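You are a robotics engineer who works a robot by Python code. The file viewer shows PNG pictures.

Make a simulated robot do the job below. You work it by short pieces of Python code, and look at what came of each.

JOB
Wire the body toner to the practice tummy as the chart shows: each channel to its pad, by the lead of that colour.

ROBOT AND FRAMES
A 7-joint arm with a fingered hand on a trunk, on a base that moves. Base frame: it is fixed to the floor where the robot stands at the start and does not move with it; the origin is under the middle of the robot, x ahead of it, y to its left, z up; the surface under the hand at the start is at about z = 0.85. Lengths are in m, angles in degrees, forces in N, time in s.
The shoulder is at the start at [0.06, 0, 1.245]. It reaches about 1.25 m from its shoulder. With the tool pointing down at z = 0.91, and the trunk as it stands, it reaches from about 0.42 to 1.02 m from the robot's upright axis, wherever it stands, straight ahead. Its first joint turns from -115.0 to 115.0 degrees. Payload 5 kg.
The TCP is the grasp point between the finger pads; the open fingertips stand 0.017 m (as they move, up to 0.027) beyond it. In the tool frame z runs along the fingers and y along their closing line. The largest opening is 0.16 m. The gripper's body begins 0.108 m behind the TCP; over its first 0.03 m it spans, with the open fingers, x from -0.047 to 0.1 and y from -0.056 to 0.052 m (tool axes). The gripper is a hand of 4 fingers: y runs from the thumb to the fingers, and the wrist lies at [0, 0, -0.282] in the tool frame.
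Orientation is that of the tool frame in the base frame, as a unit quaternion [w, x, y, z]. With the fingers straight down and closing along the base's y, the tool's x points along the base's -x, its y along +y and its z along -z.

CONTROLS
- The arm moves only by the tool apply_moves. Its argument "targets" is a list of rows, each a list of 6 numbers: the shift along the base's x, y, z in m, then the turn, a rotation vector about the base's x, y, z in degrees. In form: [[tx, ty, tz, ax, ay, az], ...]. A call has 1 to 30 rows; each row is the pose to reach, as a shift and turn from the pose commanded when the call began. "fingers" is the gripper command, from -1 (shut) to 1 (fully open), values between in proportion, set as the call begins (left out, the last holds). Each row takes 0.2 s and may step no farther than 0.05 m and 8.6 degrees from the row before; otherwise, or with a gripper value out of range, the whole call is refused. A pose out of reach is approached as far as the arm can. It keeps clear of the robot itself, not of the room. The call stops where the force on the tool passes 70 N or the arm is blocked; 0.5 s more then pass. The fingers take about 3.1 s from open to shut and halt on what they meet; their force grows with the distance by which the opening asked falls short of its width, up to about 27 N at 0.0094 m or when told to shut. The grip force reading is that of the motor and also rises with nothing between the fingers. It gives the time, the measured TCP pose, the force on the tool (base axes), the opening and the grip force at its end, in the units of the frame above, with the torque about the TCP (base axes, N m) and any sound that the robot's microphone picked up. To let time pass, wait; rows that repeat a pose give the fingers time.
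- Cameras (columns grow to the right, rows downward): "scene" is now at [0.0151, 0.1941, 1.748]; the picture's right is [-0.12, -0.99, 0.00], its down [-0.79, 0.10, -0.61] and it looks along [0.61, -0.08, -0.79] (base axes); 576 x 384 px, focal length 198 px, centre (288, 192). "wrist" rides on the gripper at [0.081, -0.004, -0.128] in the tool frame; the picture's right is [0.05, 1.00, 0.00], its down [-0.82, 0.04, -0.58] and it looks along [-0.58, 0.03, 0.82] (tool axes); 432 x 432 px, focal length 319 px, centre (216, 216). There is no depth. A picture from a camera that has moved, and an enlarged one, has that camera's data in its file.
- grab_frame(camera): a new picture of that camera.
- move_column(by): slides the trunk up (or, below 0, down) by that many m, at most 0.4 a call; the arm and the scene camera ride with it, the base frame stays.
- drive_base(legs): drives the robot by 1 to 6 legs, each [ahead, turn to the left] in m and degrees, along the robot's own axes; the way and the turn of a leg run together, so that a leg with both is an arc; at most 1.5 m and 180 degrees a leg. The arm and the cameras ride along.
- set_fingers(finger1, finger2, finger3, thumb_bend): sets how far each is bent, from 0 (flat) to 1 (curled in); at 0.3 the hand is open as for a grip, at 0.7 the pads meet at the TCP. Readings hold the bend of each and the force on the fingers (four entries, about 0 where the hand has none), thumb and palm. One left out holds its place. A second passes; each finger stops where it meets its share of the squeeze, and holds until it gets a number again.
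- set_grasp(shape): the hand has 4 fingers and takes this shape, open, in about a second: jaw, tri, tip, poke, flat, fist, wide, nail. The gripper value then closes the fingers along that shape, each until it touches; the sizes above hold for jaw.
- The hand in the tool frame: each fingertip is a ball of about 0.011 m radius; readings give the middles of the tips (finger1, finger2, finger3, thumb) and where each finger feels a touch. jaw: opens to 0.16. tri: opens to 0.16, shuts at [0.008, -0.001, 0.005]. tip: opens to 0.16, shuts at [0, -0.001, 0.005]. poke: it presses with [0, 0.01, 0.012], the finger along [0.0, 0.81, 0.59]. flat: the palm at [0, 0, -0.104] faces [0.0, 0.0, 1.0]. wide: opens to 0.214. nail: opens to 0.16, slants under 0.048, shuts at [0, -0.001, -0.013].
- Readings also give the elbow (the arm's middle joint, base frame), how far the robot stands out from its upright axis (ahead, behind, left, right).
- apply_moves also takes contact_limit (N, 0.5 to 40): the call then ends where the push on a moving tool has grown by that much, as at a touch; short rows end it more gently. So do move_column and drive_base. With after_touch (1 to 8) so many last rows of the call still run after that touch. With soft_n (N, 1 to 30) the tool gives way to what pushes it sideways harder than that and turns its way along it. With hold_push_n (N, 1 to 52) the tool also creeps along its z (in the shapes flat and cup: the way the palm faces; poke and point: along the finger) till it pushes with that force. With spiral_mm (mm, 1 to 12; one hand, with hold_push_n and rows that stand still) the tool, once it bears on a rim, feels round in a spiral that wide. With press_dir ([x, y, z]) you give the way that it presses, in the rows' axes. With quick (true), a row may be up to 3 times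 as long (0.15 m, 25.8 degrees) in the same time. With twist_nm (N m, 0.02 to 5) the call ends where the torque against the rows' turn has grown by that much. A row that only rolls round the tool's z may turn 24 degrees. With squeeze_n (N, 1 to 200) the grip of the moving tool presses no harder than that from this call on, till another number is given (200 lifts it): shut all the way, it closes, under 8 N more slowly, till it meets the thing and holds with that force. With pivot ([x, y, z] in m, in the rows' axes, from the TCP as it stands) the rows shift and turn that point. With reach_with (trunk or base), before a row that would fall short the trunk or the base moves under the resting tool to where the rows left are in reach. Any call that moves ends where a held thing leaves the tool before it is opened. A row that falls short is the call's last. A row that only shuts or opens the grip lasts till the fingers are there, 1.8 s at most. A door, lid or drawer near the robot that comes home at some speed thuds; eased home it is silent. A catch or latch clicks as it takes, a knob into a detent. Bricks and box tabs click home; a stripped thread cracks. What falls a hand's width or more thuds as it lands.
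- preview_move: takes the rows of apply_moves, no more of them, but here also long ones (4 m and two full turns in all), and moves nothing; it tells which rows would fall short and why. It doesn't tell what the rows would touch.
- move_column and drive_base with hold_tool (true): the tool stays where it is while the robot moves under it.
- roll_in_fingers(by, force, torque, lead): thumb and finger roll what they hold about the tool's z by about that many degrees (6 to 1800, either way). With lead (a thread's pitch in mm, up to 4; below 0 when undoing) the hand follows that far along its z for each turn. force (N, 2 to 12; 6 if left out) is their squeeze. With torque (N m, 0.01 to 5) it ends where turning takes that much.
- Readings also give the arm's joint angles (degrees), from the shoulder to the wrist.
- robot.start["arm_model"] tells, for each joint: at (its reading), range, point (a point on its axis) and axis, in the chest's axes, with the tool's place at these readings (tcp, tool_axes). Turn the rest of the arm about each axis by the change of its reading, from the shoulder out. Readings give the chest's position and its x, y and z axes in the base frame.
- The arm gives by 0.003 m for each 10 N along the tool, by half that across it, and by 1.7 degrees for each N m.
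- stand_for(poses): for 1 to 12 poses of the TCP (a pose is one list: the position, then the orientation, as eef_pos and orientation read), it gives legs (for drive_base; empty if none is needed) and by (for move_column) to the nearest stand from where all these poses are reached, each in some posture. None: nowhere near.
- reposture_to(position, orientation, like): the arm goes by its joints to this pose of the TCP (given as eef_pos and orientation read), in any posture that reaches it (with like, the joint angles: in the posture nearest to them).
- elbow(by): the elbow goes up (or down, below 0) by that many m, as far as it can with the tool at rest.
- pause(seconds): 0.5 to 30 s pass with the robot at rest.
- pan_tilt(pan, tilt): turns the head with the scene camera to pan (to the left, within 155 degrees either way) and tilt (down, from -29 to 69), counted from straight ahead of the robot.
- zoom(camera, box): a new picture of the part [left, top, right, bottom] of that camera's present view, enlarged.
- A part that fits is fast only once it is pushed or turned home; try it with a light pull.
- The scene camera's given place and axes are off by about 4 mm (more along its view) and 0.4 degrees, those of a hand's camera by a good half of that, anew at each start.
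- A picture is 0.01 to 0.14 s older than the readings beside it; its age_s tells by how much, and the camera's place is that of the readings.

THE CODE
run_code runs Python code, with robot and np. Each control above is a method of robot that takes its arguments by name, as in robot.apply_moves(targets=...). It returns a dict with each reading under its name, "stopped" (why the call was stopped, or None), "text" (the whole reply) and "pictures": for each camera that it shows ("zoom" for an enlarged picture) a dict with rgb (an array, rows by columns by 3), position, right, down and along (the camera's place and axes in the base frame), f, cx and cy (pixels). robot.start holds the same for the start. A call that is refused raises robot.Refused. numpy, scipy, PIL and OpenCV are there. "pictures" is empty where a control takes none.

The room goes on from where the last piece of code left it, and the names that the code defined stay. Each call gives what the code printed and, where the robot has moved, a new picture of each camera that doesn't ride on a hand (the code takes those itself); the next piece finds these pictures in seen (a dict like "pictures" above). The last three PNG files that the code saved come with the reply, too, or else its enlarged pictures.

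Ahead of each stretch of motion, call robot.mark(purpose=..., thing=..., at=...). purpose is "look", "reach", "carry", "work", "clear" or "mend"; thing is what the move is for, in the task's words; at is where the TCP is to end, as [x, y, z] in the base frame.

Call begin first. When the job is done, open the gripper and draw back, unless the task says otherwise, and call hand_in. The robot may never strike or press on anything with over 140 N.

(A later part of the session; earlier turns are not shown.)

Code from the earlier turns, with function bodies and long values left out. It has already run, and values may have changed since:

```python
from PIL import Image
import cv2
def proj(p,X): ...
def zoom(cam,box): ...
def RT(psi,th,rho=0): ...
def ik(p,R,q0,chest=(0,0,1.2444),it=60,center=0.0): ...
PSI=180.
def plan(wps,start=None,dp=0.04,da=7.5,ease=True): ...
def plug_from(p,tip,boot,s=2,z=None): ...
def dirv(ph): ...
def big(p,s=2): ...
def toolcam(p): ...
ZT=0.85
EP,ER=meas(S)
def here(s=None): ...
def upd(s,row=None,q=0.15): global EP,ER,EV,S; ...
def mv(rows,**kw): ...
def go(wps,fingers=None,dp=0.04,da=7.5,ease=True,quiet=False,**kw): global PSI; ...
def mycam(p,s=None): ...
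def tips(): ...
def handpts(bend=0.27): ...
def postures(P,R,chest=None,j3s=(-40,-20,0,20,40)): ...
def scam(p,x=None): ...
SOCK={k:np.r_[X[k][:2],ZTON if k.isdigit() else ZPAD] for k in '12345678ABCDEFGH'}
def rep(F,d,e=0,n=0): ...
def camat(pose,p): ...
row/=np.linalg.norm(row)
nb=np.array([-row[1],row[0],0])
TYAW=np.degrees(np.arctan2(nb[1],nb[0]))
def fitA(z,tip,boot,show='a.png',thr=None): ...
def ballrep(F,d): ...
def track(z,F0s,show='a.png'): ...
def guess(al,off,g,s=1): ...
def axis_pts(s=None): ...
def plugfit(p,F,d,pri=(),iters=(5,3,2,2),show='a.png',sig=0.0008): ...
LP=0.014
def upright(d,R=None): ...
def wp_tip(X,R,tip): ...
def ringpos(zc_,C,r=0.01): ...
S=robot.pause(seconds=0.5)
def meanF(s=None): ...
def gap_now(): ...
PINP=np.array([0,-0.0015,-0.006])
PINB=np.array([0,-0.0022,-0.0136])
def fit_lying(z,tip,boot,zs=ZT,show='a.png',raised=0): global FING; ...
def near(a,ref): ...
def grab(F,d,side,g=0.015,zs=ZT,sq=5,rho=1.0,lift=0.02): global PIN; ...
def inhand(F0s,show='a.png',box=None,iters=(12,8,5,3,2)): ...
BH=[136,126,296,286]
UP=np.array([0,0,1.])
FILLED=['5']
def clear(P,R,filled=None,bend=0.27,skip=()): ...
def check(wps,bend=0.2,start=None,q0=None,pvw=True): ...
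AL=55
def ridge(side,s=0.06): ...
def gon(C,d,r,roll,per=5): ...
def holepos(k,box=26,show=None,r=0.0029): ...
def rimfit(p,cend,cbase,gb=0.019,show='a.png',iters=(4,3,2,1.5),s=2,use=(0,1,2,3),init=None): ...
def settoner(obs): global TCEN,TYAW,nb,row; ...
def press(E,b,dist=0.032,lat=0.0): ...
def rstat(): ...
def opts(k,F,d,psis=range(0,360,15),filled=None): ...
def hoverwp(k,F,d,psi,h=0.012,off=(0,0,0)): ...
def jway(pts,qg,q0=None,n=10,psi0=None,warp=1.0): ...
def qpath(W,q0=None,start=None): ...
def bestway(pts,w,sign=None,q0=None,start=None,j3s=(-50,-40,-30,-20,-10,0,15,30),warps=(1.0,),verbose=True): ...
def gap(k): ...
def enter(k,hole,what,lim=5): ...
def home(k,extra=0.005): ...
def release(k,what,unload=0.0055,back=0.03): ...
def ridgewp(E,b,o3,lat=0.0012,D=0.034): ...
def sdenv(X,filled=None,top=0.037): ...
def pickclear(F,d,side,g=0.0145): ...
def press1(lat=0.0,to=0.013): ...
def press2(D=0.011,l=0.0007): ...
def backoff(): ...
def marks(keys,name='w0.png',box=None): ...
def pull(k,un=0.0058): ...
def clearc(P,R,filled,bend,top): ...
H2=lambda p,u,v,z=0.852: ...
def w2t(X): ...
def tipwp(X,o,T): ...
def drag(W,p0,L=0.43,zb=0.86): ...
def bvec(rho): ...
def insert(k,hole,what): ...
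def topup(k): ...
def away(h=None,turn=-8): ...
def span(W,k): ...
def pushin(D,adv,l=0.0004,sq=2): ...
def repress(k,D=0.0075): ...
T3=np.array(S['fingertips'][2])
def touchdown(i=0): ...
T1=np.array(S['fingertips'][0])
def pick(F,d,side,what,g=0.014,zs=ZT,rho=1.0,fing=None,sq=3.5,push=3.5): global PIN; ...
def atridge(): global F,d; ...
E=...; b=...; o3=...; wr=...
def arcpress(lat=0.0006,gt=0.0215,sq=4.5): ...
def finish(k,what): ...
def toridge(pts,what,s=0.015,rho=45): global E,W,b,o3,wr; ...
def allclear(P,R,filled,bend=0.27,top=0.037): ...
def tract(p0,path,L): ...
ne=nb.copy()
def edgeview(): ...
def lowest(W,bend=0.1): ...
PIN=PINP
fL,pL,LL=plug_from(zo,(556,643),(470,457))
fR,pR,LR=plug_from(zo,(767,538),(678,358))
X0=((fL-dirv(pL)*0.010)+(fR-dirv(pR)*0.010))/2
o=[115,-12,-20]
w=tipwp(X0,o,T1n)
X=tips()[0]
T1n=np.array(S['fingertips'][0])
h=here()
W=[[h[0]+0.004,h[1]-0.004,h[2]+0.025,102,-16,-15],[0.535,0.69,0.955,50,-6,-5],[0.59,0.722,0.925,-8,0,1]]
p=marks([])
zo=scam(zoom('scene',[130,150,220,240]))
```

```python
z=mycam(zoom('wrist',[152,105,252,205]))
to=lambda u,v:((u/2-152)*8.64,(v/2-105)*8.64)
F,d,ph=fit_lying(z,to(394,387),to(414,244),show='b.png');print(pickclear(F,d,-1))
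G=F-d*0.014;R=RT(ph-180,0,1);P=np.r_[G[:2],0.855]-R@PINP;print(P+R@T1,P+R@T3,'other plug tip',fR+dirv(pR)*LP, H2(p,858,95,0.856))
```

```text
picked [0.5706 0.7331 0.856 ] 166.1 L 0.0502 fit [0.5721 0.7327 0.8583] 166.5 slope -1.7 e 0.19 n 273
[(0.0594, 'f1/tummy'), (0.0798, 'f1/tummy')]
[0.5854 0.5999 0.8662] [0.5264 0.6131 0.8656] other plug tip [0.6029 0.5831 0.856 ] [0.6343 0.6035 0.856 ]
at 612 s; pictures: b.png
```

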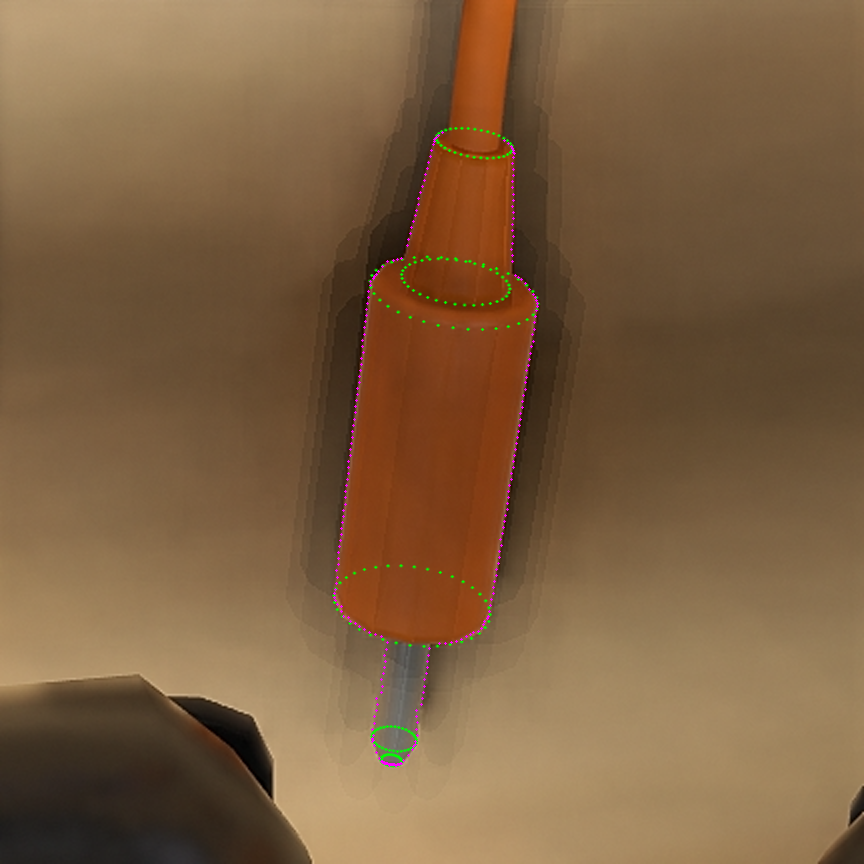

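```python
def setfront(t=0.137,rho=40,lat=0.0012):
    global E,b,o3,ne,wr
    E=SOCK['1']-nb*0.0352-row*(t-0.1263);ne=row.copy();b=-nb*np.sin(np.radians(rho))+UP*np.cos(np.radians(rho));o3=[TYAW+90,-AL,rho];wr=ridgewp(E,b,o3,lat=lat)
def setright(s=0.015,rho=45,lat=0.0003):
    global E,b,o3,ne,wr
    E,b,o3=ridge(-1,s);o3=[o3[0],o3[1],rho];b=bvec(rho);ne=nb.copy();wr=ridgewp(E,b,o3,lat=lat)
def pick2(F,d,what,g=0.014,zs=ZT,rho=1.0,sq=6,push=5):
    global PIN
    PIN=PINP;ph=np.degrees(np.arctan2(d[1],d[0]));psi=near(ph+180,PSI);G=F-d*g
    robot.mark(purpose='reach',thing=what,at=[float(G[0]),float(G[1]),zs])
    go([[G[0],G[1],zs+0.0135,psi,0,rho]],dp=0.014,quiet=True)
    mv([[0,0,-0.002*k] for k in range(1,8)],contact_limit=2.5);print('down',here()[:3],S['finger forces'],S.get('touch'),bool(S['stopped']))
    if here()[2]>zs+0.0078: print('too high');return False
    mv([[0,0,0]]*2,fingers=-1,squeeze_n=sq,hold_push_n=push,press_dir=[0,0,-1]);print('shut',S['opening'],S['finger forces'],S.get('touch'))
    robot.mark(purpose='carry',thing=what,at=[float(G[0]),float(G[1]),zs+0.025])
    mv([[0,0,0.006],[0,0,0.014],[0,0,0.024]]);print(S['opening'],S['finger forces'],S.get('touch'));PIN=PINB
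    t=S.get('touch')
    return bool(t and t[1] is not None and t[3] is not None and 0.004<S['opening']<0.0075 and t[1][2]<-0.007 and t[3][2]<-0.007)
Fp=np.array([0.5713,0.7329,0.856]);dp_=dirv(166.4);G=Fp-dp_*0.014
setfront();PIN=PINB
st=[G[0],G[1],0.887,166.4-180,0,1];q0,_=ik(np.array(st[:3])-RT(*st[3:])@PIN,RT(*st[3:]),S['joint angles'],S['chest position']);print(np.round(q0))
W=bestway([[0.60,0.71,0.93],[0.655,0.62,0.975],[0.70,0.545,0.965]],wr,sign=1,q0=q0,start=st,warps=(0.8,1,1.2))
print(np.round(W,3));print(check(W,bend=0.1,start=st,q0=q0,pvw=False))
def lowest(W,bend=0.1,start=None):
    P,_=plan(W,start,ease=False);H,nm=handpts(bend);o=[]
    for p_ in P:
        R=RT(*p_[3:]);X=(p_[:3]-R@PIN)+H[:,:3]@R.T;sp=np.isin(nm,['f1','f3']);i=(X[:,2]-H[:,3]+(~sp)).argmin();j=(X[:,2]-H[:,3]+sp).argmin()
        o.append('%s(%.2f,%.2f,%.3f) %s(%.2f,%.2f,%.3f)'%(nm[i],X[i,0],X[i,1],X[i,2]-H[i,3],nm[j],X[j,0],X[j,1],X[j,2]-H[j,3]))
    print('\n'.join(o[::2]+o[-1:]))
lowest(W,0.1,st);R=RT(*o3);print(allclear(E+b*0.006-R@PINB,R,FILLED,0.1,0.037));PIN=PINP
```

```text
[-67.  68. -32.  52.  31.  68. 144.]
cost 180 aim [-57  72 -10  49 -47  92  81] warp 1 ends [-69  78 -43  49 -17  85  70] rows 15 max dq 5 psi 95
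cost 180 aim [-61  73 -20  49 -38  89  78] warp 1 ends [-69  78 -43  49 -17  85  70] rows 15 max dq 5 psi 95
cost 181 aim [-57  72 -10  49 -47  92  81] warp 1.2 ends [-69  78 -42  49 -18  85  70] rows 15 max dq 5 psi 95
[[  0.593   0.719   0.915  -3.804   2.807   4.518]
 [  0.604   0.705   0.935   5.347   4.592   9.462]
 [  0.617   0.684   0.952  13.811   4.869  15.389]
 [  0.631   0.66    0.965  22.082   3.366  21.84 ]
 [  0.647   0.634   0.974  30.899  -0.265  28.425]
 [  0.662   0.609   0.975  41.038  -6.492  34.616]
 [  0.678   0.583   0.972  52.762 -15.61   39.607]
 [  0.693   0.557   0.968  66.176 -27.42   42.591]
 [  0.706   0.535   0.959  80.668 -41.02   42.883]
 [  0.716   0.515   0.938  94.816 -55.     40.   ]]
clear min (0.02, 'f2/plug1') at row 15 of 15 end (0.02, 'f2/plug1') | q end [-69  78 -43  49 -17  85  70] max dq 5.0 ik err 0.0000 elbow [0.26 0.45 1.22]
True
f3(0.55,0.61,0.897) th(0.59,0.74,0.894)
f3(0.59,0.59,0.937) th(0.60,0.72,0.921)
f3(0.63,0.56,0.976) th(0.61,0.71,0.939)
f3(0.67,0.53,1.011) th(0.63,0.67,0.948)
f1(0.75,0.55,1.024) th(0.64,0.63,0.944)
f1(0.78,0.54,1.025) th(0.66,0.59,0.936)
f1(0.81,0.54,1.014) th(0.67,0.55,0.926)
f1(0.72,0.61,0.976) th(0.68,0.52,0.903)
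f1(0.72,0.61,0.976) th(0.68,0.52,0.903)
th/table 31, f2/toner 17, f2/plug1 0
at 612 s; pictures: none, as the robot has not moved
```

```python
PIN=PINB
for rho in (45,50,54):
    for t in (0.131,0.137,0.143):
        setfront(t,rho);R=RT(*o3);print(rho,t,'|',allclear(E+b*0.012-R@PINB,R,FILLED,0.1,0.037),'|',allclear(E+b*0.0065-R[:,1]*0.001-R@PINB,R,FILLED,0.1,0.037))
setfront(0.140,50,0.0)
W=bestway([[0.60,0.71,0.93],[0.652,0.62,0.975],[0.695,0.548,0.962]],wr,sign=1,q0=q0,start=st,warps=(0.8,1,1.2))
print(check(W,bend=0.1,start=st,q0=q0,pvw=False));lowest(W,0.1,st);PIN=PINP
```

```text
45 0.131 | th/table 31, th/toner 21, f2/plug1 2 | th/table 26, f2/toner 18, f2/plug1 0
45 0.137 | th/table 31, th/toner 21, f2/plug1 5 | th/table 26, f2/toner 18, f2/plug1 3
45 0.143 | th/table 31, th/toner 21, f2/plug1 9 | th/table 26, f2/toner 18, f2/plug1 7
50 0.131 | th/table 25, th/toner 21, f2/plug1 6 | th/table 20, th/toner 17, f2/plug1 2
50 0.137 | th/table 25, th/toner 21, f2/plug1 8 | th/table 20, th/toner 17, f2/plug1 5
50 0.143 | th/table 25, th/toner 21, f2/plug1 12 | th/table 20, th/toner 17, f2/plug1 9
54 0.131 | th/table 20, th/toner 20, f2/plug1 8 | th/table 16, th/toner 16, f2/plug1 4
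54 0.137 | th/table 20, th/toner 20, f2/plug1 11 | th/table 16, th/toner 16, f2/plug1 7
54 0.143 | th/table 20, th/toner 20, f2/plug1 14 | th/table 16, th/toner 16, f2/plug1 11
cost 186 aim [-67  75 -30  53 -34  84  86] warp 1 ends [-73  79 -46  53 -19  81  80] rows 15 max dq 5 psi 95
cost 186 aim [-63  73 -20  53 -43  87  90] warp 1.2 ends [-72  79 -46  53 -19  81  80] rows 15 max dq 5 psi 95
cost 187 aim [-63  73 -20  53 -43  87  90] warp 1 ends [-73  79 -46  53 -19  81  80] rows 15 max dq 5 psi 95
clear min (0.0241, 'th/tummy') at row 15 of 15 end (0.0241, 'th/tummy') | q end [-73  79 -46  53 -19  81  80] max dq 5.0 ik err 0.0000 elbow [0.24 0.46 1.21]
True
f3(0.55,0.61,0.897) th(0.59,0.74,0.895)
f3(0.58,0.59,0.938) th(0.60,0.72,0.922)
f3(0.62,0.55,0.979) th(0.61,0.71,0.940)
f3(0.66,0.53,1.014) th(0.63,0.67,0.947)
f1(0.74,0.54,1.033) th(0.64,0.63,0.941)
f1(0.77,0.54,1.034) th(0.66,0.59,0.930)
f1(0.70,0.62,1.015) th(0.67,0.55,0.916)
f1(0.70,0.61,0.972) th(0.65,0.55,0.889)
f1(0.70,0.61,0.972) th(0.65,0.55,0.889)
at 612 s; pictures: none, as the robot has not moved
```

```python
setfront(0.142,50,0.0);PIN=PINB
W=bestway([[0.60,0.71,0.93],[0.652,0.625,0.975],[0.695,0.552,0.962]],wr,sign=1,q0=q0,start=st,warps=(1,),j3s=(-30,-20),verbose=False)
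ok=pick2(Fp,dp_,'orange lead plug');print(ok)
zi=zoom('wrist',BH);Image.fromarray(big(zi)).save('b.png')
if ok:
    robot.mark(purpose='carry',thing='orange lead plug to the toner edge, to seat it in the pinch',at=[float(v) for v in wr[:3]])
    go(W);print(S['finger forces']);F,d=guess(3,0.007,0.014,-1)
    if not S['stopped']: atridge()
```

```text
down [0.5848 0.7302 0.8553] [0.0, 0.0, 0.0, 0.0, 1.8, 0.0] [None, None, None, [0.0003, -0.0245, -0.0016]] True
shut 0.007 [2.0, 3.7, 5.0, 0.0, 3.7, 0.0] [[0.0297, 0.1147, 0.0037], [0.0006, 0.0027, -0.01], [-0.0305, 0.1131, 0.0029], [0.0008, -0.0078, -0.0099]]
0.0067 [0.0, 3.7, 0.0, 0.0, 3.7, 0.1] [None, [0.0, 0.0031, -0.0104], None, [0.0002, -0.008, -0.0099]]
True
t=622.4 pinch [0.7114 0.5198 0.9326] ang [ 94.5 -54.8  49.9] F [0.3, -0.1, -1.0] open 0.0066 grip 5.3 q [-72  79 -44  52 -20  82  80] stopped: None
   > touch: [-, [0.0002, 0.0023, -0.0096], -, [-0.0003, -0.0082, -0.0095]]
[0.0, 3.5, 0.0, 0.0, 3.7, 0.0]
face [-0.014  -0.0028 -0.0075] alpha 1.8 skew -0.0 tip [-0.028  -0.0028 -0.0071] err 0.24 n 158 axis z at x=0: -0.0080
   ball line: 14.2 mm behind the face, off axis 5.6 mm
lateral 0.0000
boot end b 0.0123 y -0.0005 s -0.0091
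rim b 0.0203 y -0.0005 s -0.0031
at 623 s; pictures: scene, b.png, a.png, w0.png
```

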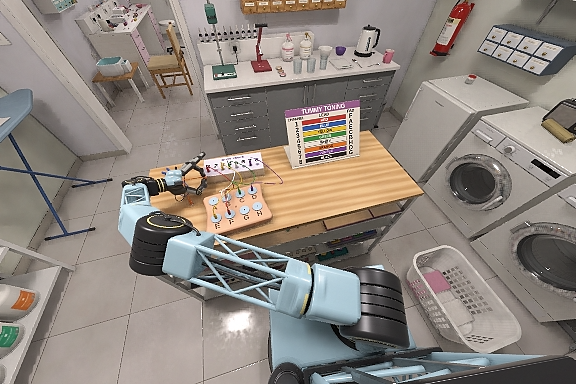

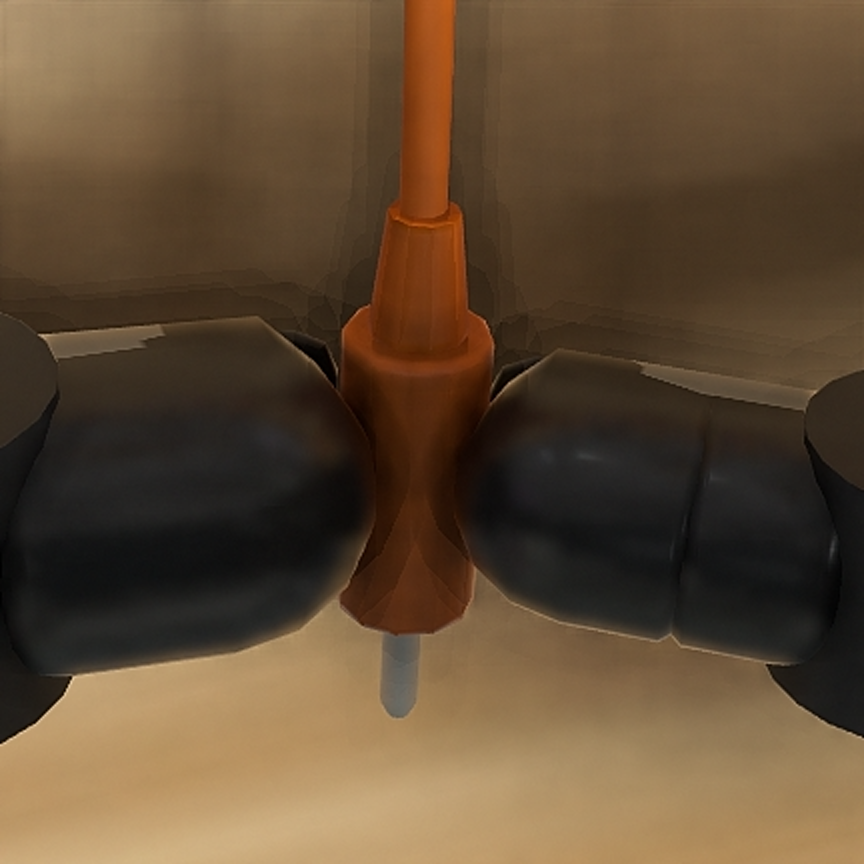

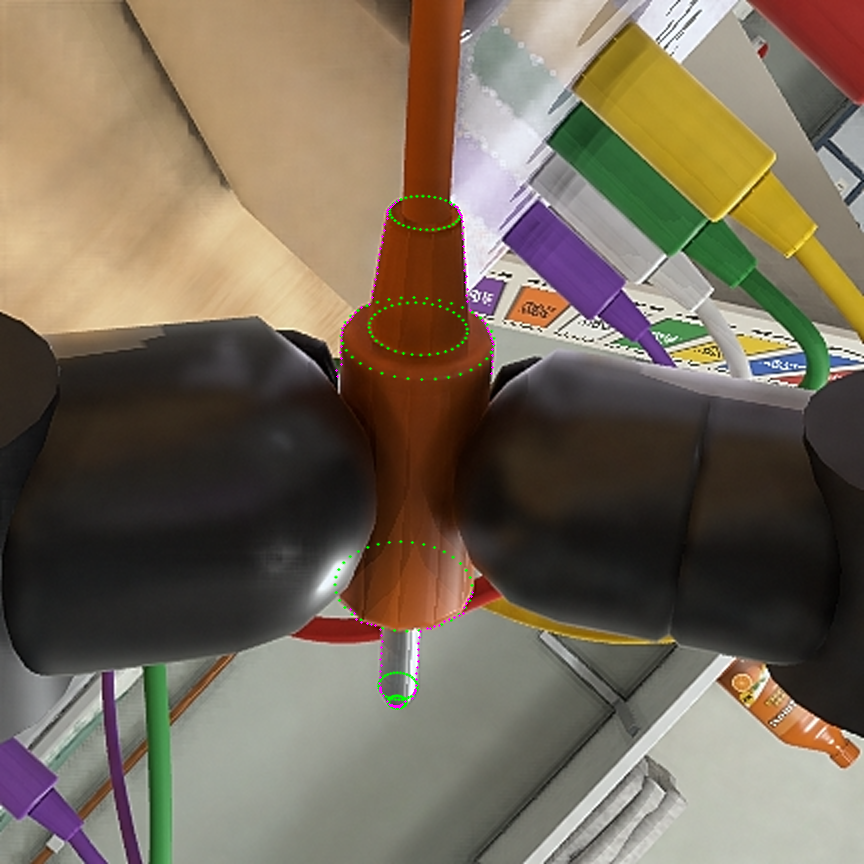

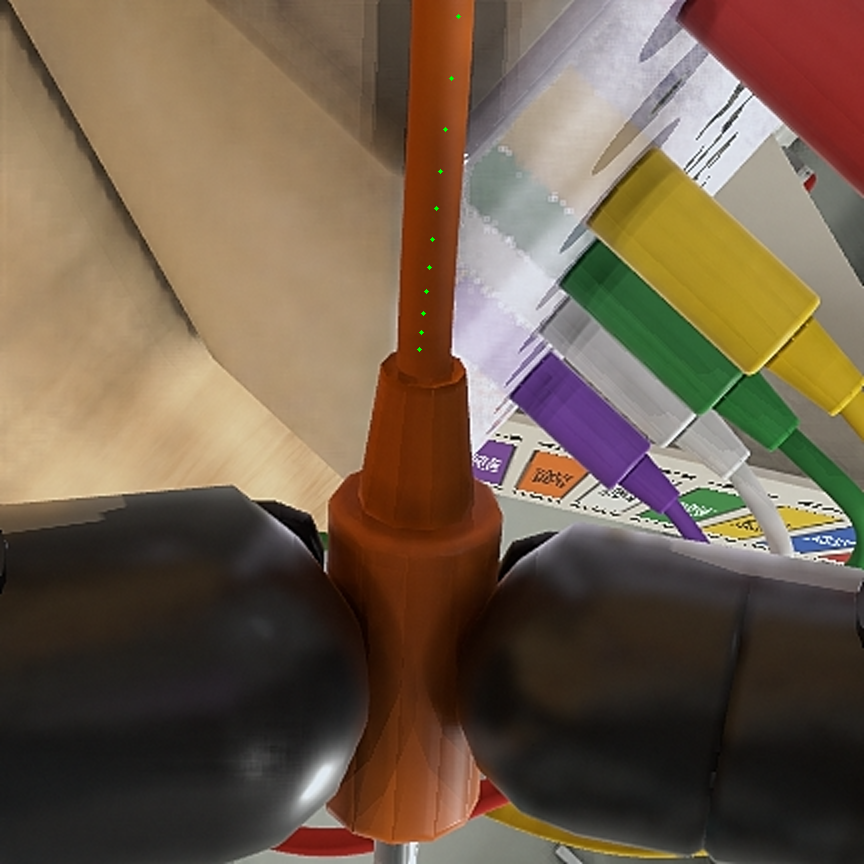

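```python
SRC_arcpress=SRC_arcpress.replace("def arcpress(lat=0.0006,gt=0.0215,sq=4.5):","def arcpress(lat=0.0006,gt=0.0215,sq=4.5,pre=0.0):").replace("list(-b*t+ne*a+y*l)","list(-b*t+ne*(a+pre)+y*l)");exec(SRC_arcpress,globals())
robot.mark(purpose='work',thing='seat the orange plug in the pinch against the toner edge',at=[float(v) for v in E+b*0.008])
arcpress(lat=0.0,pre=0.0012)
edgeview();print(S['text'][:400])
z1=scam(zoom('scene',[170,140,290,230]));im=big(z1)
for k in SOCK:
    u=proj(z1,SOCK[k])*2;cv2.drawMarker(im,(int(u[0]),int(u[1])),(0,255,0),0,8)
Image.fromarray(im).save('s1.png');p=marks([],name='b.png')
```

```text
angle 53 g without slip 17.4 descend 10.7..23.3 advance 8.8 side 0.5
force b 9.9 y 3.5 lateral 0.0008 from E 0.0109 [None, [0.0022, 0.0053, -0.0102], None, [0.0036, -0.0057, -0.0093]] 0.0064 [0.1, 8.9, 0.0, 0.0, 6.8, 0.0]
lateral 0.0008
clock: 625.5
eef_pos: [0.7382, 0.5048, 0.9156]
orientation: [0.559, 0.69, 0.46, -0.006]
wrist_force: [-5.6, 3.0, 9.1]
torque: [0.05, 0.08, 0.02]
opening: 0.0064
finger_force: 4.9
shape: nail
bend: [0.2, 0.73, 0.12, 0.87]
finger forces: [0.1, 8.9, 0.0, 0.0, 6.8, 0.0]
fingertips: [[0.0298, 0.1034, 0.0002], [0.0002, 0.0131, -0.012], [-0.0295, 0.1126, -0.0049], [-0.0005, -0.0157, -0.0151]]
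touch: [-,
at 626 s; pictures: scene, w0.png, s1.png, b.png
```

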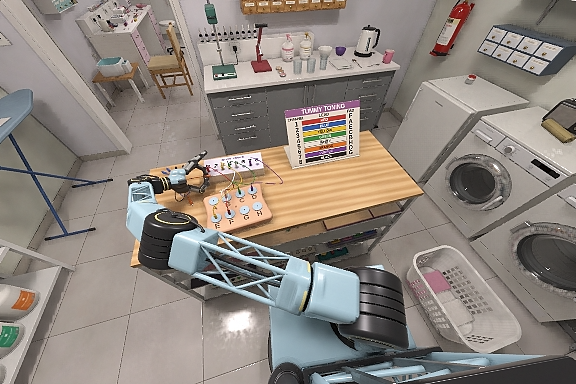

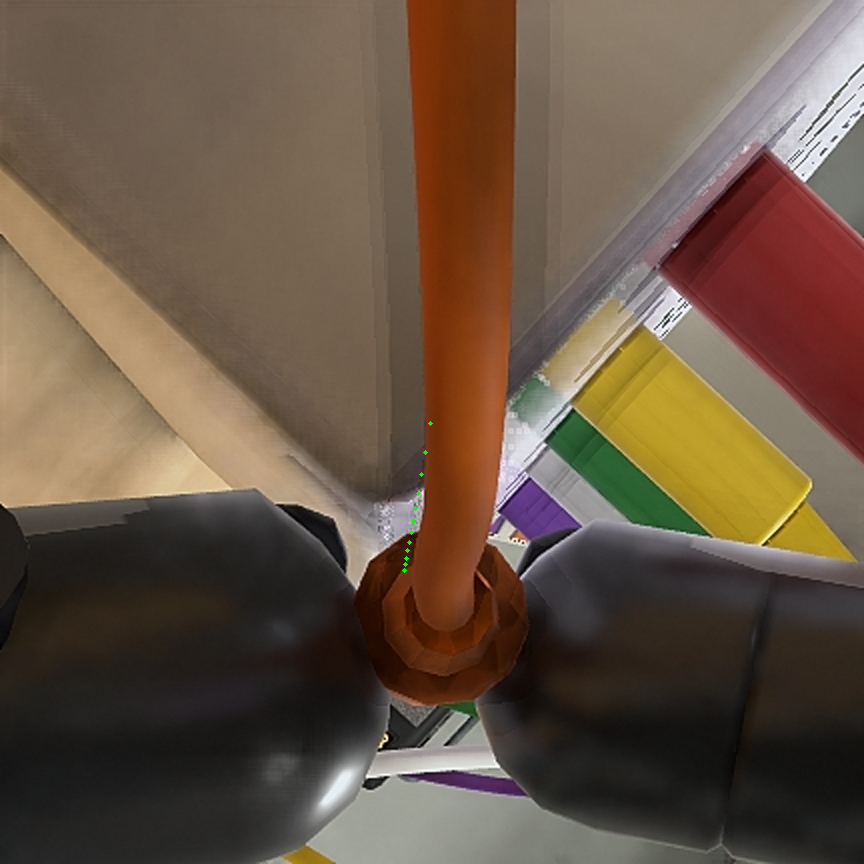

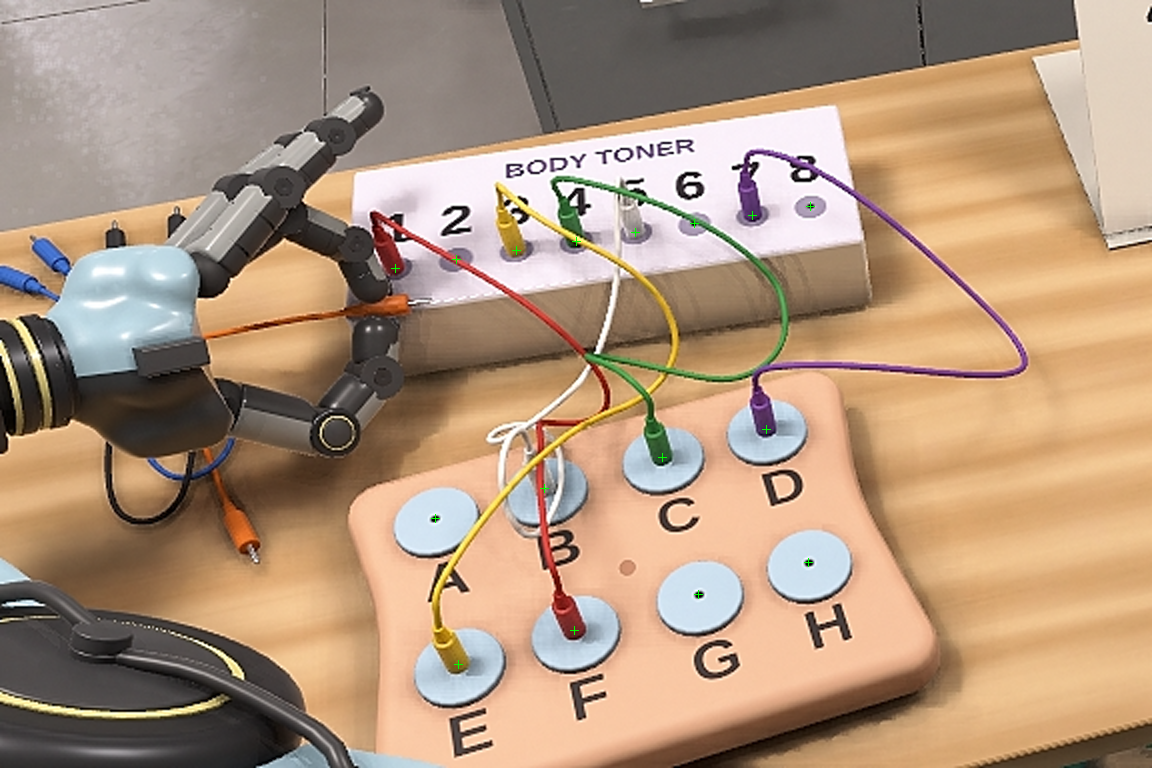

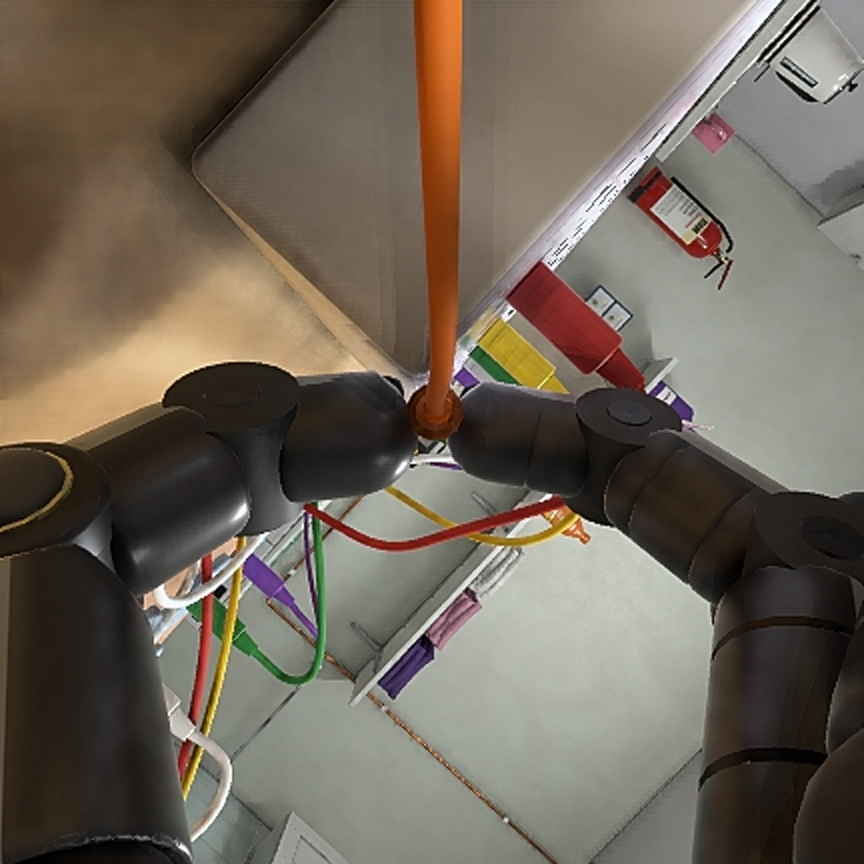

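```python
y=ER[:,1]
mv([list(-b*t+y*l) for t,l in ((-0.0015,-0.0008),(-0.0018,-0.0022),(-0.0005,-0.0023),(0.0008,-0.0023),(0.0018,-0.0023),(0.0027,-0.0023),(0.0034,-0.0023),(0.0039,-0.0023),(0.0039,-0.0023),(0.0039,-0.0023),(0.0039,-0.0023))],fingers=-1,squeeze_n=1.8);upd(S);rstat();print(meanF())
zz=zoom('wrist',[176,166,256,246]);Image.fromarray(big(zz)).save('b.png');p=marks([])
```

```text
force b 14.7 y 4.7 lateral -0.0008 from E 0.0098 [None, [0.0014, 0.0066, -0.0114], None, [0.007, -0.0081, -0.002]] 0.0081 [0.0, 9.8, 0.0, 0.0, 10.0, 0.0]
[-8.42  2.   13.06]
at 628 s; pictures: scene, b.png, w0.png
```

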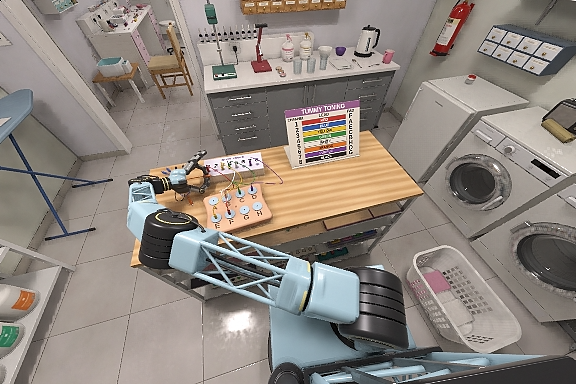

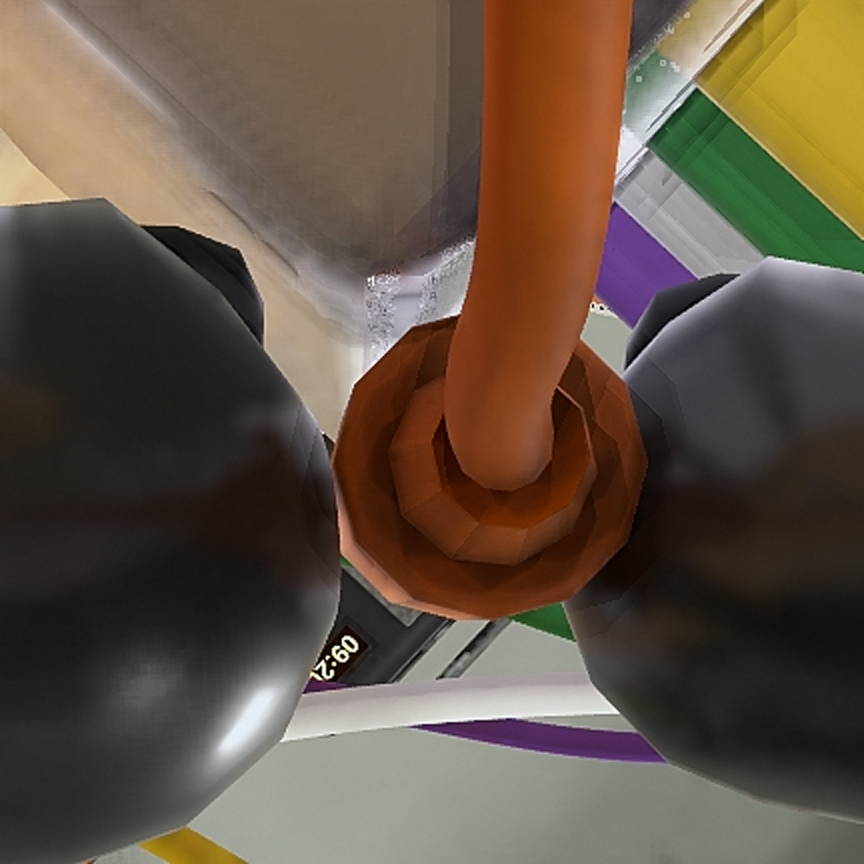

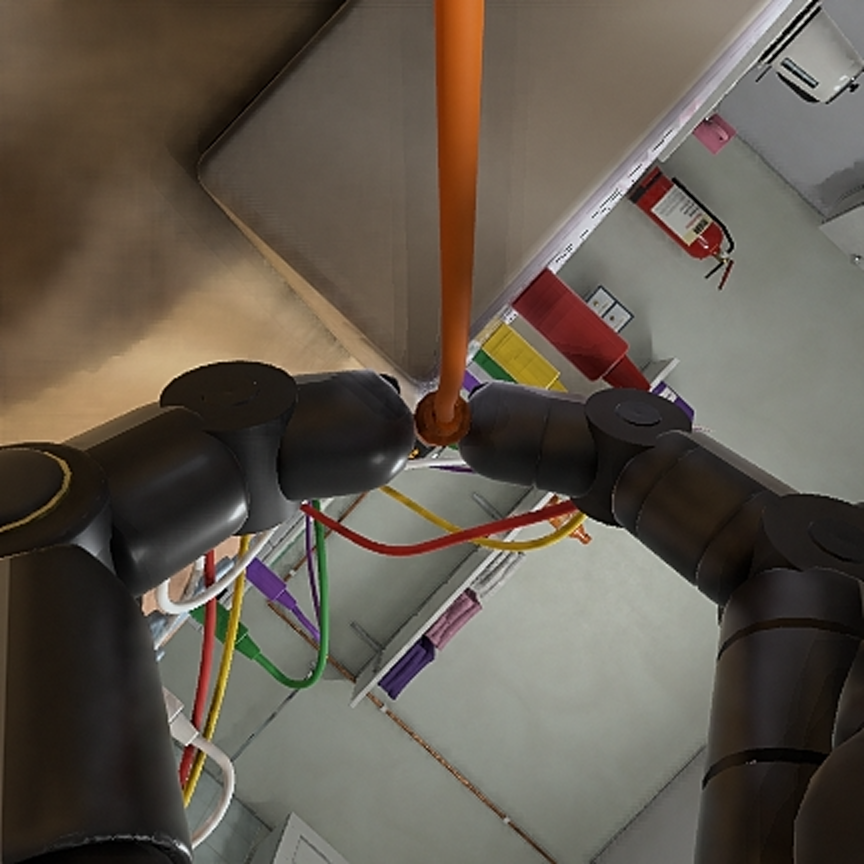

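```python
y=ER[:,1]
mv([list(-b*t+y*l) for t,l in ((-0.003,0),(-0.0052,-0.0005),(-0.0055,-0.0019),(-0.004,-0.0019),(-0.0025,-0.0019),(-0.0012,-0.0019),(0,-0.0019),(0.0008,-0.0019),(0.0008,-0.0019),(0.0008,-0.0019),(0.0008,-0.0019))],fingers=-1,squeeze_n=2.5);upd(S);rstat();print(meanF())
zz=zoom('wrist',[176,166,256,246]);Image.fromarray(big(zz)).save('b.png')
```

```text
force b 11.2 y 1.9 lateral -0.0025 from E 0.0065 [None, [0.0062, 0.0054, -0.0017], None, [0.0061, -0.0082, -0.0025]] 0.0069 [0.1, 9.8, 0.0, 0.1, 5.2, 0.1]
[-7.3  -1.22  8.65]
at 630 s; pictures: scene, b.png
```

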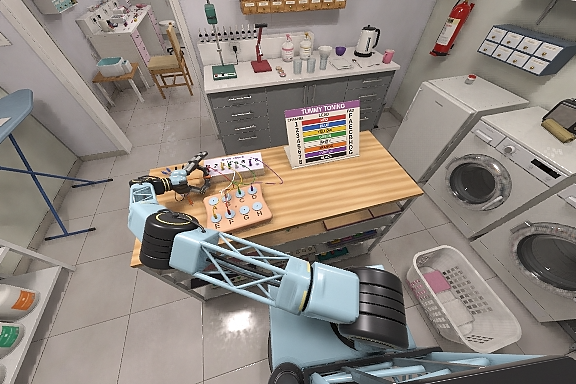

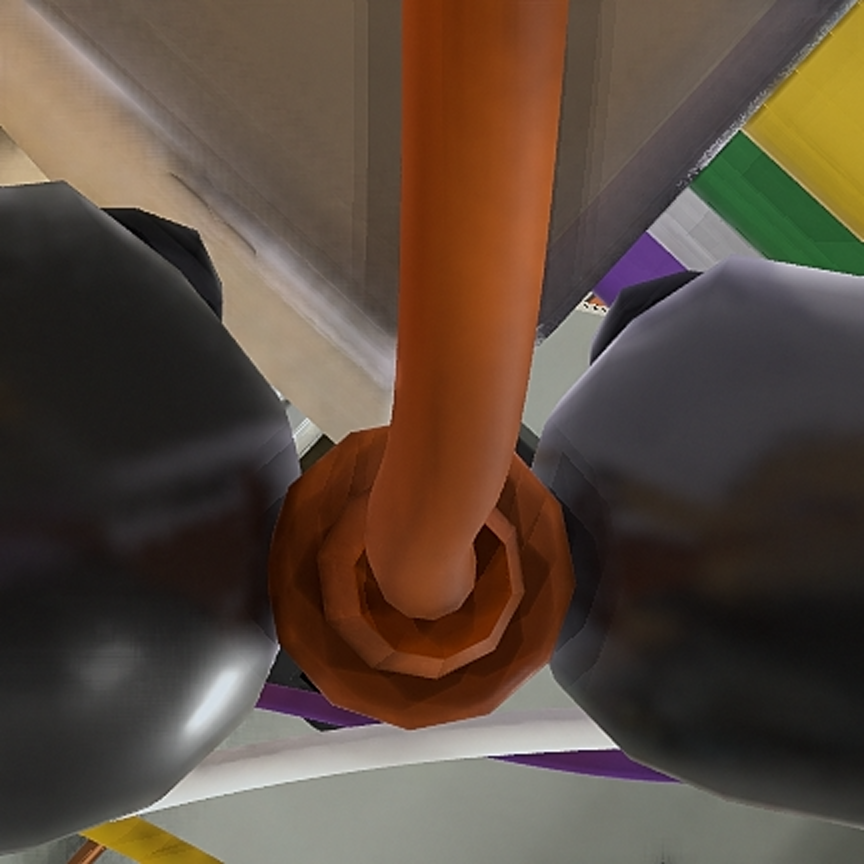

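```python
backoff()
zz=zoom('wrist',[176,166,256,246]);Image.fromarray(big(zz)).save('b.png')
z1=scam(zoom('scene',[140,140,260,230]));im=big(z1)
for k in SOCK:
    u=proj(z1,SOCK[k])*2;cv2.drawMarker(im,(int(u[0]),int(u[1])),(0,255,0),0,8)
Image.fromarray(im).save('s1.png')
```

```text
force b -0.3 y 0.7 lateral -0.0039 from E 0.0264 [None, [-0.0016, 0.0049, -0.0122], None, [-0.0022, -0.0071, -0.0121]] 0.0039 [0.1, 18.4, 0.0, 0.0, 18.4, 0.0]
at 632 s; pictures: scene, b.png, s1.png
```

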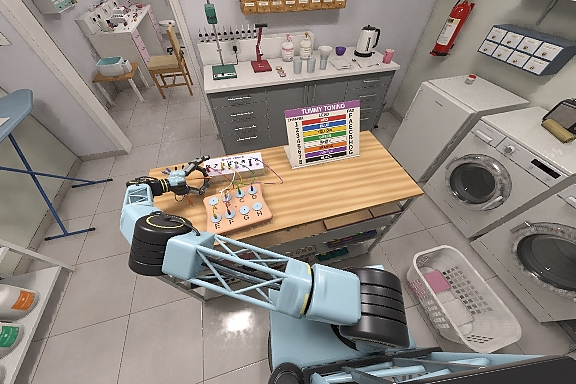

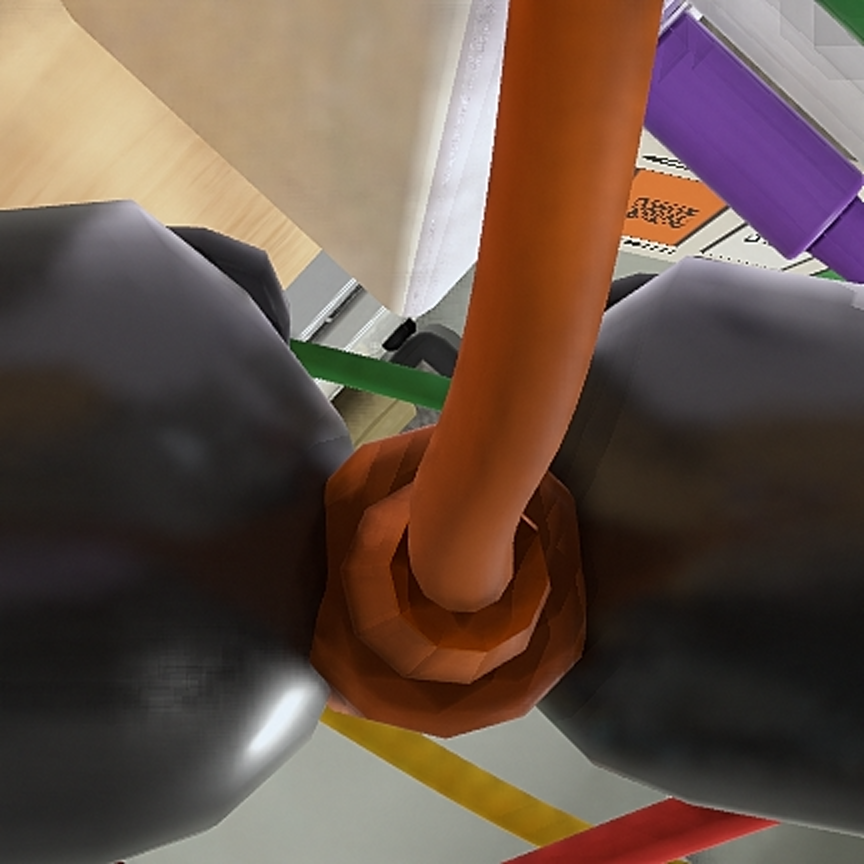

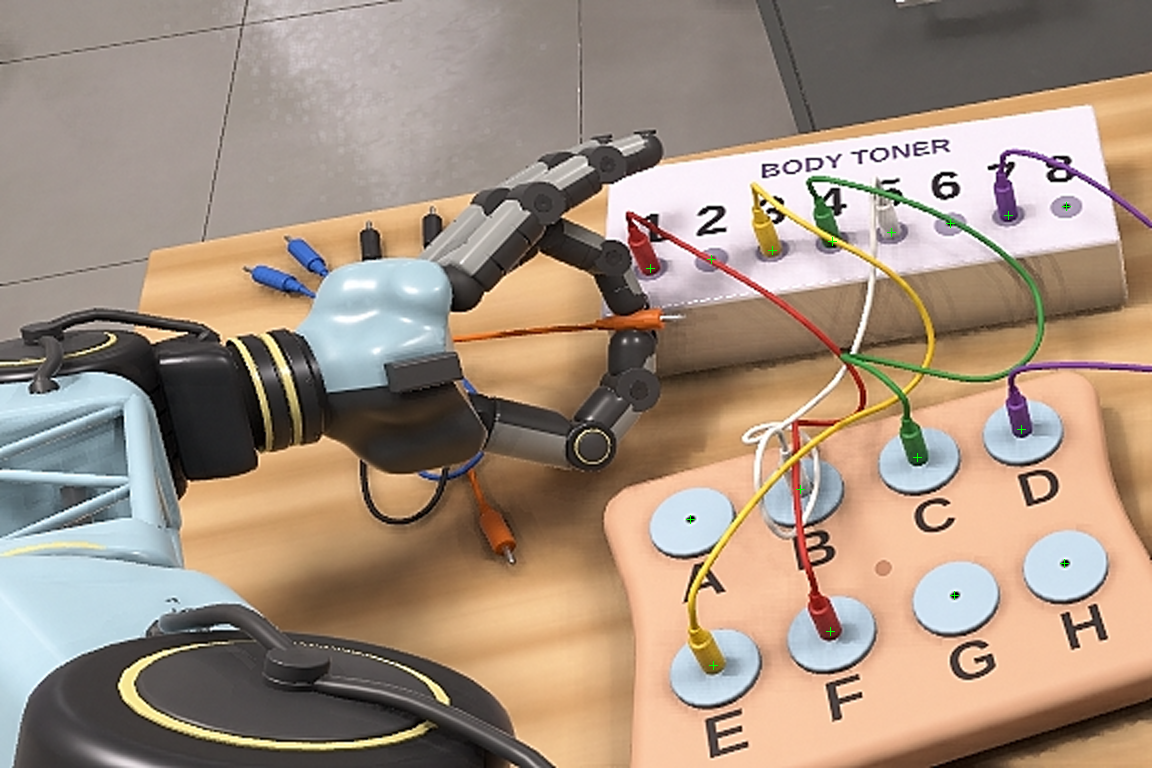

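```python
F,d=rimfit(toolcam(zz),(463,576),(447,582),gb=0.022,iters=(3,2,1.5,1.5))
opts('H',F,d,psis=range(0,360,10));opts('G',F,d,psis=range(0,360,10),filled=FILLED+['H','A','6']);opts('G',F,d,psis=range(0,360,10));opts('6',F,d,psis=range(0,360,10))
for psi in (-70,-50,-30,-10,10,30,50):
    w=hoverwp('H',F,d,psi);R=RT(*w[3:]);print(psi,[np.round(q).astype(int).tolist() for q in postures(np.array(w[:3])-R@PIN,R,j3s=(-30,0,30))])
```

```text
score 58 radii [0.0027 0.004  0.006  0.006 ]
face [-0.0131 -0.0018  0.0022] alpha 53.0 skew -2.5 tip [-0.0215 -0.0024  0.0134] err 0.00 n 0 axis z at x=0: -0.0153
   ball line: 20.6 mm behind the face, off axis -1.0 mm
   world dir [ 0.0296 -0.9994 -0.017 ]
H 0:14(f3/tummy) 10:20(f3/tummy) 20:21(th/tummy) 30:21(th/tummy) 40:21(f3/tummy) 50:14(f3/tummy) 60:4(f3/tummy) 260:-2(f3/tummy) 270:3(f3/tummy) 280:8(f3/tummy) 290:11(f3/tummy) 300:10(f3/tummy) 310:7(f3/tummy) 320:0(f3/tummy) 340:0(f3/tummy) 350:8(f3/tummy)
G 260:-3(f3/tummy) 270:3(f3/tummy) 280:8(f3/tummy) 290:11(f3/tummy) 300:10(f3/tummy) 310:7(f3/tummy) 320:0(f3/tummy)
G 260:-3(f3/tummy) 270:3(f3/tummy) 280:8(f3/tummy) 290:11(f3/tummy) 300:10(f3/tummy) 310:7(f3/tummy) 320:0(f3/tummy)
6 230:0(f3/plug4) 240:7(f3/plug4) 250:14(th/plug7) 260:17(th/toner) 270:17(th/toner) 280:15(f3/tummy) 290:13(f3/tummy) 300:14(f3/tummy) 310:11(f2/plug7) 320:7(th/plug5) 330:1(th/plug5)
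-70 [[-68, 39, -30, 113, -19, 50, -145], [-68, 39, -30, 113, 161, -50, 35], [-44, 35, 0, 113, -39, 58, -127], [-44, 35, 0, 113, 141, -58, 53], [-21, 39, 30, 113, -54, 69, -115], [-21, 39, 30, 113, 126, -69, 65]]
-50 [[-71, 36, -30, 121, -33, 38, -147], [-71, 36, -30, 121, 147, -38, 33], [-46, 32, 0, 121, -53, 48, -131], [-46, 32, 0, 121, 127, -48, 49], [-21, 36, 30, 121, 114, -61, 58], [-21, 36, 30, 121, -66, 61, -122]]
-30 [[-72, 32, -30, 129, -55, 26, -144], [-72, 32, -30, 129, 125, -26, 36], [-46, 28, 0, 129, 109, -39, 49], [-46, 28, 0, 129, -71, 39, -131], [-20, 32, 30, 129, 100, -53, 54], [-20, 32, 30, 129, -80, 53, -126]]
-10 [[-70, 29, -30, 136, 85, -17, 57], [-70, 29, -30, 136, -95, 17, -123], [-43, 25, 0, 136, 84, -30, 54], [-43, 25, 0, 136, -96, 30, -126], [-17, 29, 30, 136, 82, -44, 51], [-17, 29, 30, 136, -98, 44, -129]]
10 [[-65, 26, -30, 141, 25, -17, 94], [-65, 26, -30, 141, -155, 17, -86], [-38, 23, 0, 141, 48, -25, 66], [-38, 23, 0, 141, -132, 25, -114], [-11, 26, 30, 141, 58, -35, 51], [-11, 26, 30, 141, -122, 35, -129]]
30 [[-57, 25, -30, 143, 160, 24, -66], [-57, 25, -30, 143, -20, -24, 114], [-30, 22, 0, 143, -174, 23, -97], [-30, 22, 0, 143, 6, -23, 83], [-3, 25, 30, 143, 29, -26, 55], [-3, 25, 30, 143, -151, 26, -125]]
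50 [[-49, 26, -30, 142, 129, 32, -60], [-49, 26, -30, 142, -51, -32, 120], [-22, 23, 0, 142, 142, 24, -78], [-22, 23, 0, 142, -38, -24, 102], [5, 26, 30, 142, 168, 18, -109], [5, 26, 30, 142, -12, -18, 71]]
at 632 s; pictures: a.png
```

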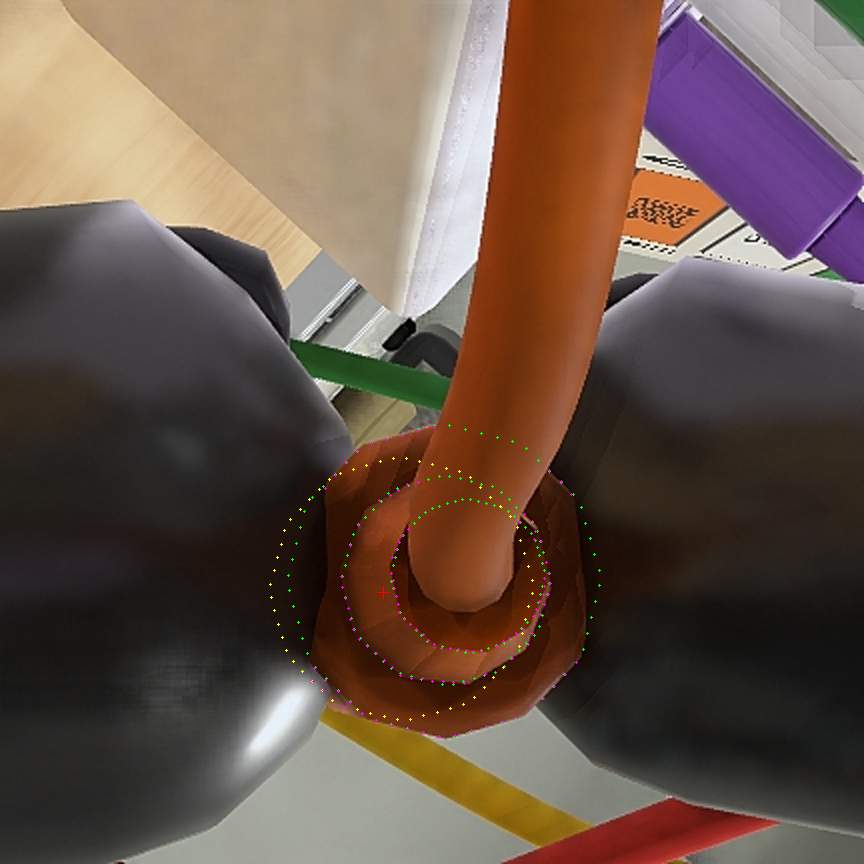

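```python
h=here();w=[0.60,0.655,1.08,55,30,0]
W=bestway([[0.685,0.565,0.975],[0.64,0.625,1.03]],w,sign=1,warps=(1.0,1.2),j3s=(-40,-30,-20,0))
print(np.round(W,3));print(np.round(qpath(W)[0][::2]).astype(int));lowest(W,0.2)
if check(W,bend=0.2):
    robot.mark(purpose='carry',thing='orange lead, up out of the pile',at=[float(v) for v in w[:3]])
    go(W,dp=0.02,da=6);print(S['finger forces'])
p=marks([])
z1=scam(zoom('scene',[130,130,250,230]));Image.fromarray(big(z1)).save('s1.png')
```

```text
cost 362 aim [-76  39 -40  91  51  35  47] warp 1.0 ends [-58  34 -13  91  22  27  68] rows 12 max dq 7 psi 55
cost 362 aim [-76  39 -40  91  51  35  47] warp 1.2 ends [-58  34 -13  91  22  27  68] rows 12 max dq 7 psi 55
cost 362 aim [-70  37 -30  91  41  31  54] warp 1.0 ends [-58  34 -13  91  22  27  68] rows 12 max dq 6 psi 55
[[  0.707   0.528   0.941  84.57  -40.478  44.68 ]
 [  0.697   0.544   0.956  77.51  -28.752  38.716]
 [  0.688   0.561   0.971  72.392 -18.721  32.625]
 [  0.677   0.577   0.986  68.628  -9.882  26.732]
 [  0.666   0.594   1.     65.794  -1.907  21.231]
 [  0.654   0.61    1.014  63.462   5.428  16.175]
 [  0.641   0.624   1.029  61.316  12.246  11.542]
 [  0.628   0.636   1.045  59.207  18.613   7.304]
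 [  0.614   0.646   1.062  57.124  24.539   3.469]
 [  0.6     0.655   1.08   55.     30.      0.   ]]
[[-72  79 -44  54 -20  80  81]
 [-71  70 -40  58 -14  74  78]
 [-69  62 -35  63  -8  68  76]
 [-67  55 -30  68  -2  60  74]
 [-64  48 -25  75   5  51  72]
 [-61  41 -19  82  13  40  69]
 [-58  34 -13  91  22  27  68]]
f1(0.80,0.53,0.981) th(0.68,0.53,0.898)
f1(0.80,0.54,0.992) th(0.66,0.56,0.924)
f1(0.79,0.56,1.003) th(0.65,0.58,0.952)
f1(0.77,0.58,1.016) th(0.63,0.61,0.981)
f3(0.72,0.55,1.021) th(0.63,0.63,1.012)
f3(0.69,0.57,1.034) th(0.60,0.66,1.048)
f3(0.67,0.58,1.044) th(0.58,0.67,1.068)
clear min (0.0285, 'th/tummy') at row 1 of 12 end (0.148, 'f3/plug1') | q end [-58  34 -13  91  22  27  68] max dq 7.0 ik err 0.0000 elbow [0.23 0.26 1.54]
[ 0.6    0.655  1.08  55.    30.     0.   ] 12 rows: every row is in reach
t=635.9 pinch [0.5993 0.6552 1.0801] ang [55.1 30.  -0. ] F [-1.0, -0.3, -0.3] open 0.004 grip 20.2 q [-59  34 -13  91  22  27  67] stopped: None
   > touch: [-, [0.0003, 0.0052, -0.0134], -, [-0.0003, -0.0078, -0.0131]]
[0.0, 18.4, 0.1, 0.1, 18.3, 0.1]
at 636 s; pictures: scene, w0.png, s1.png
```

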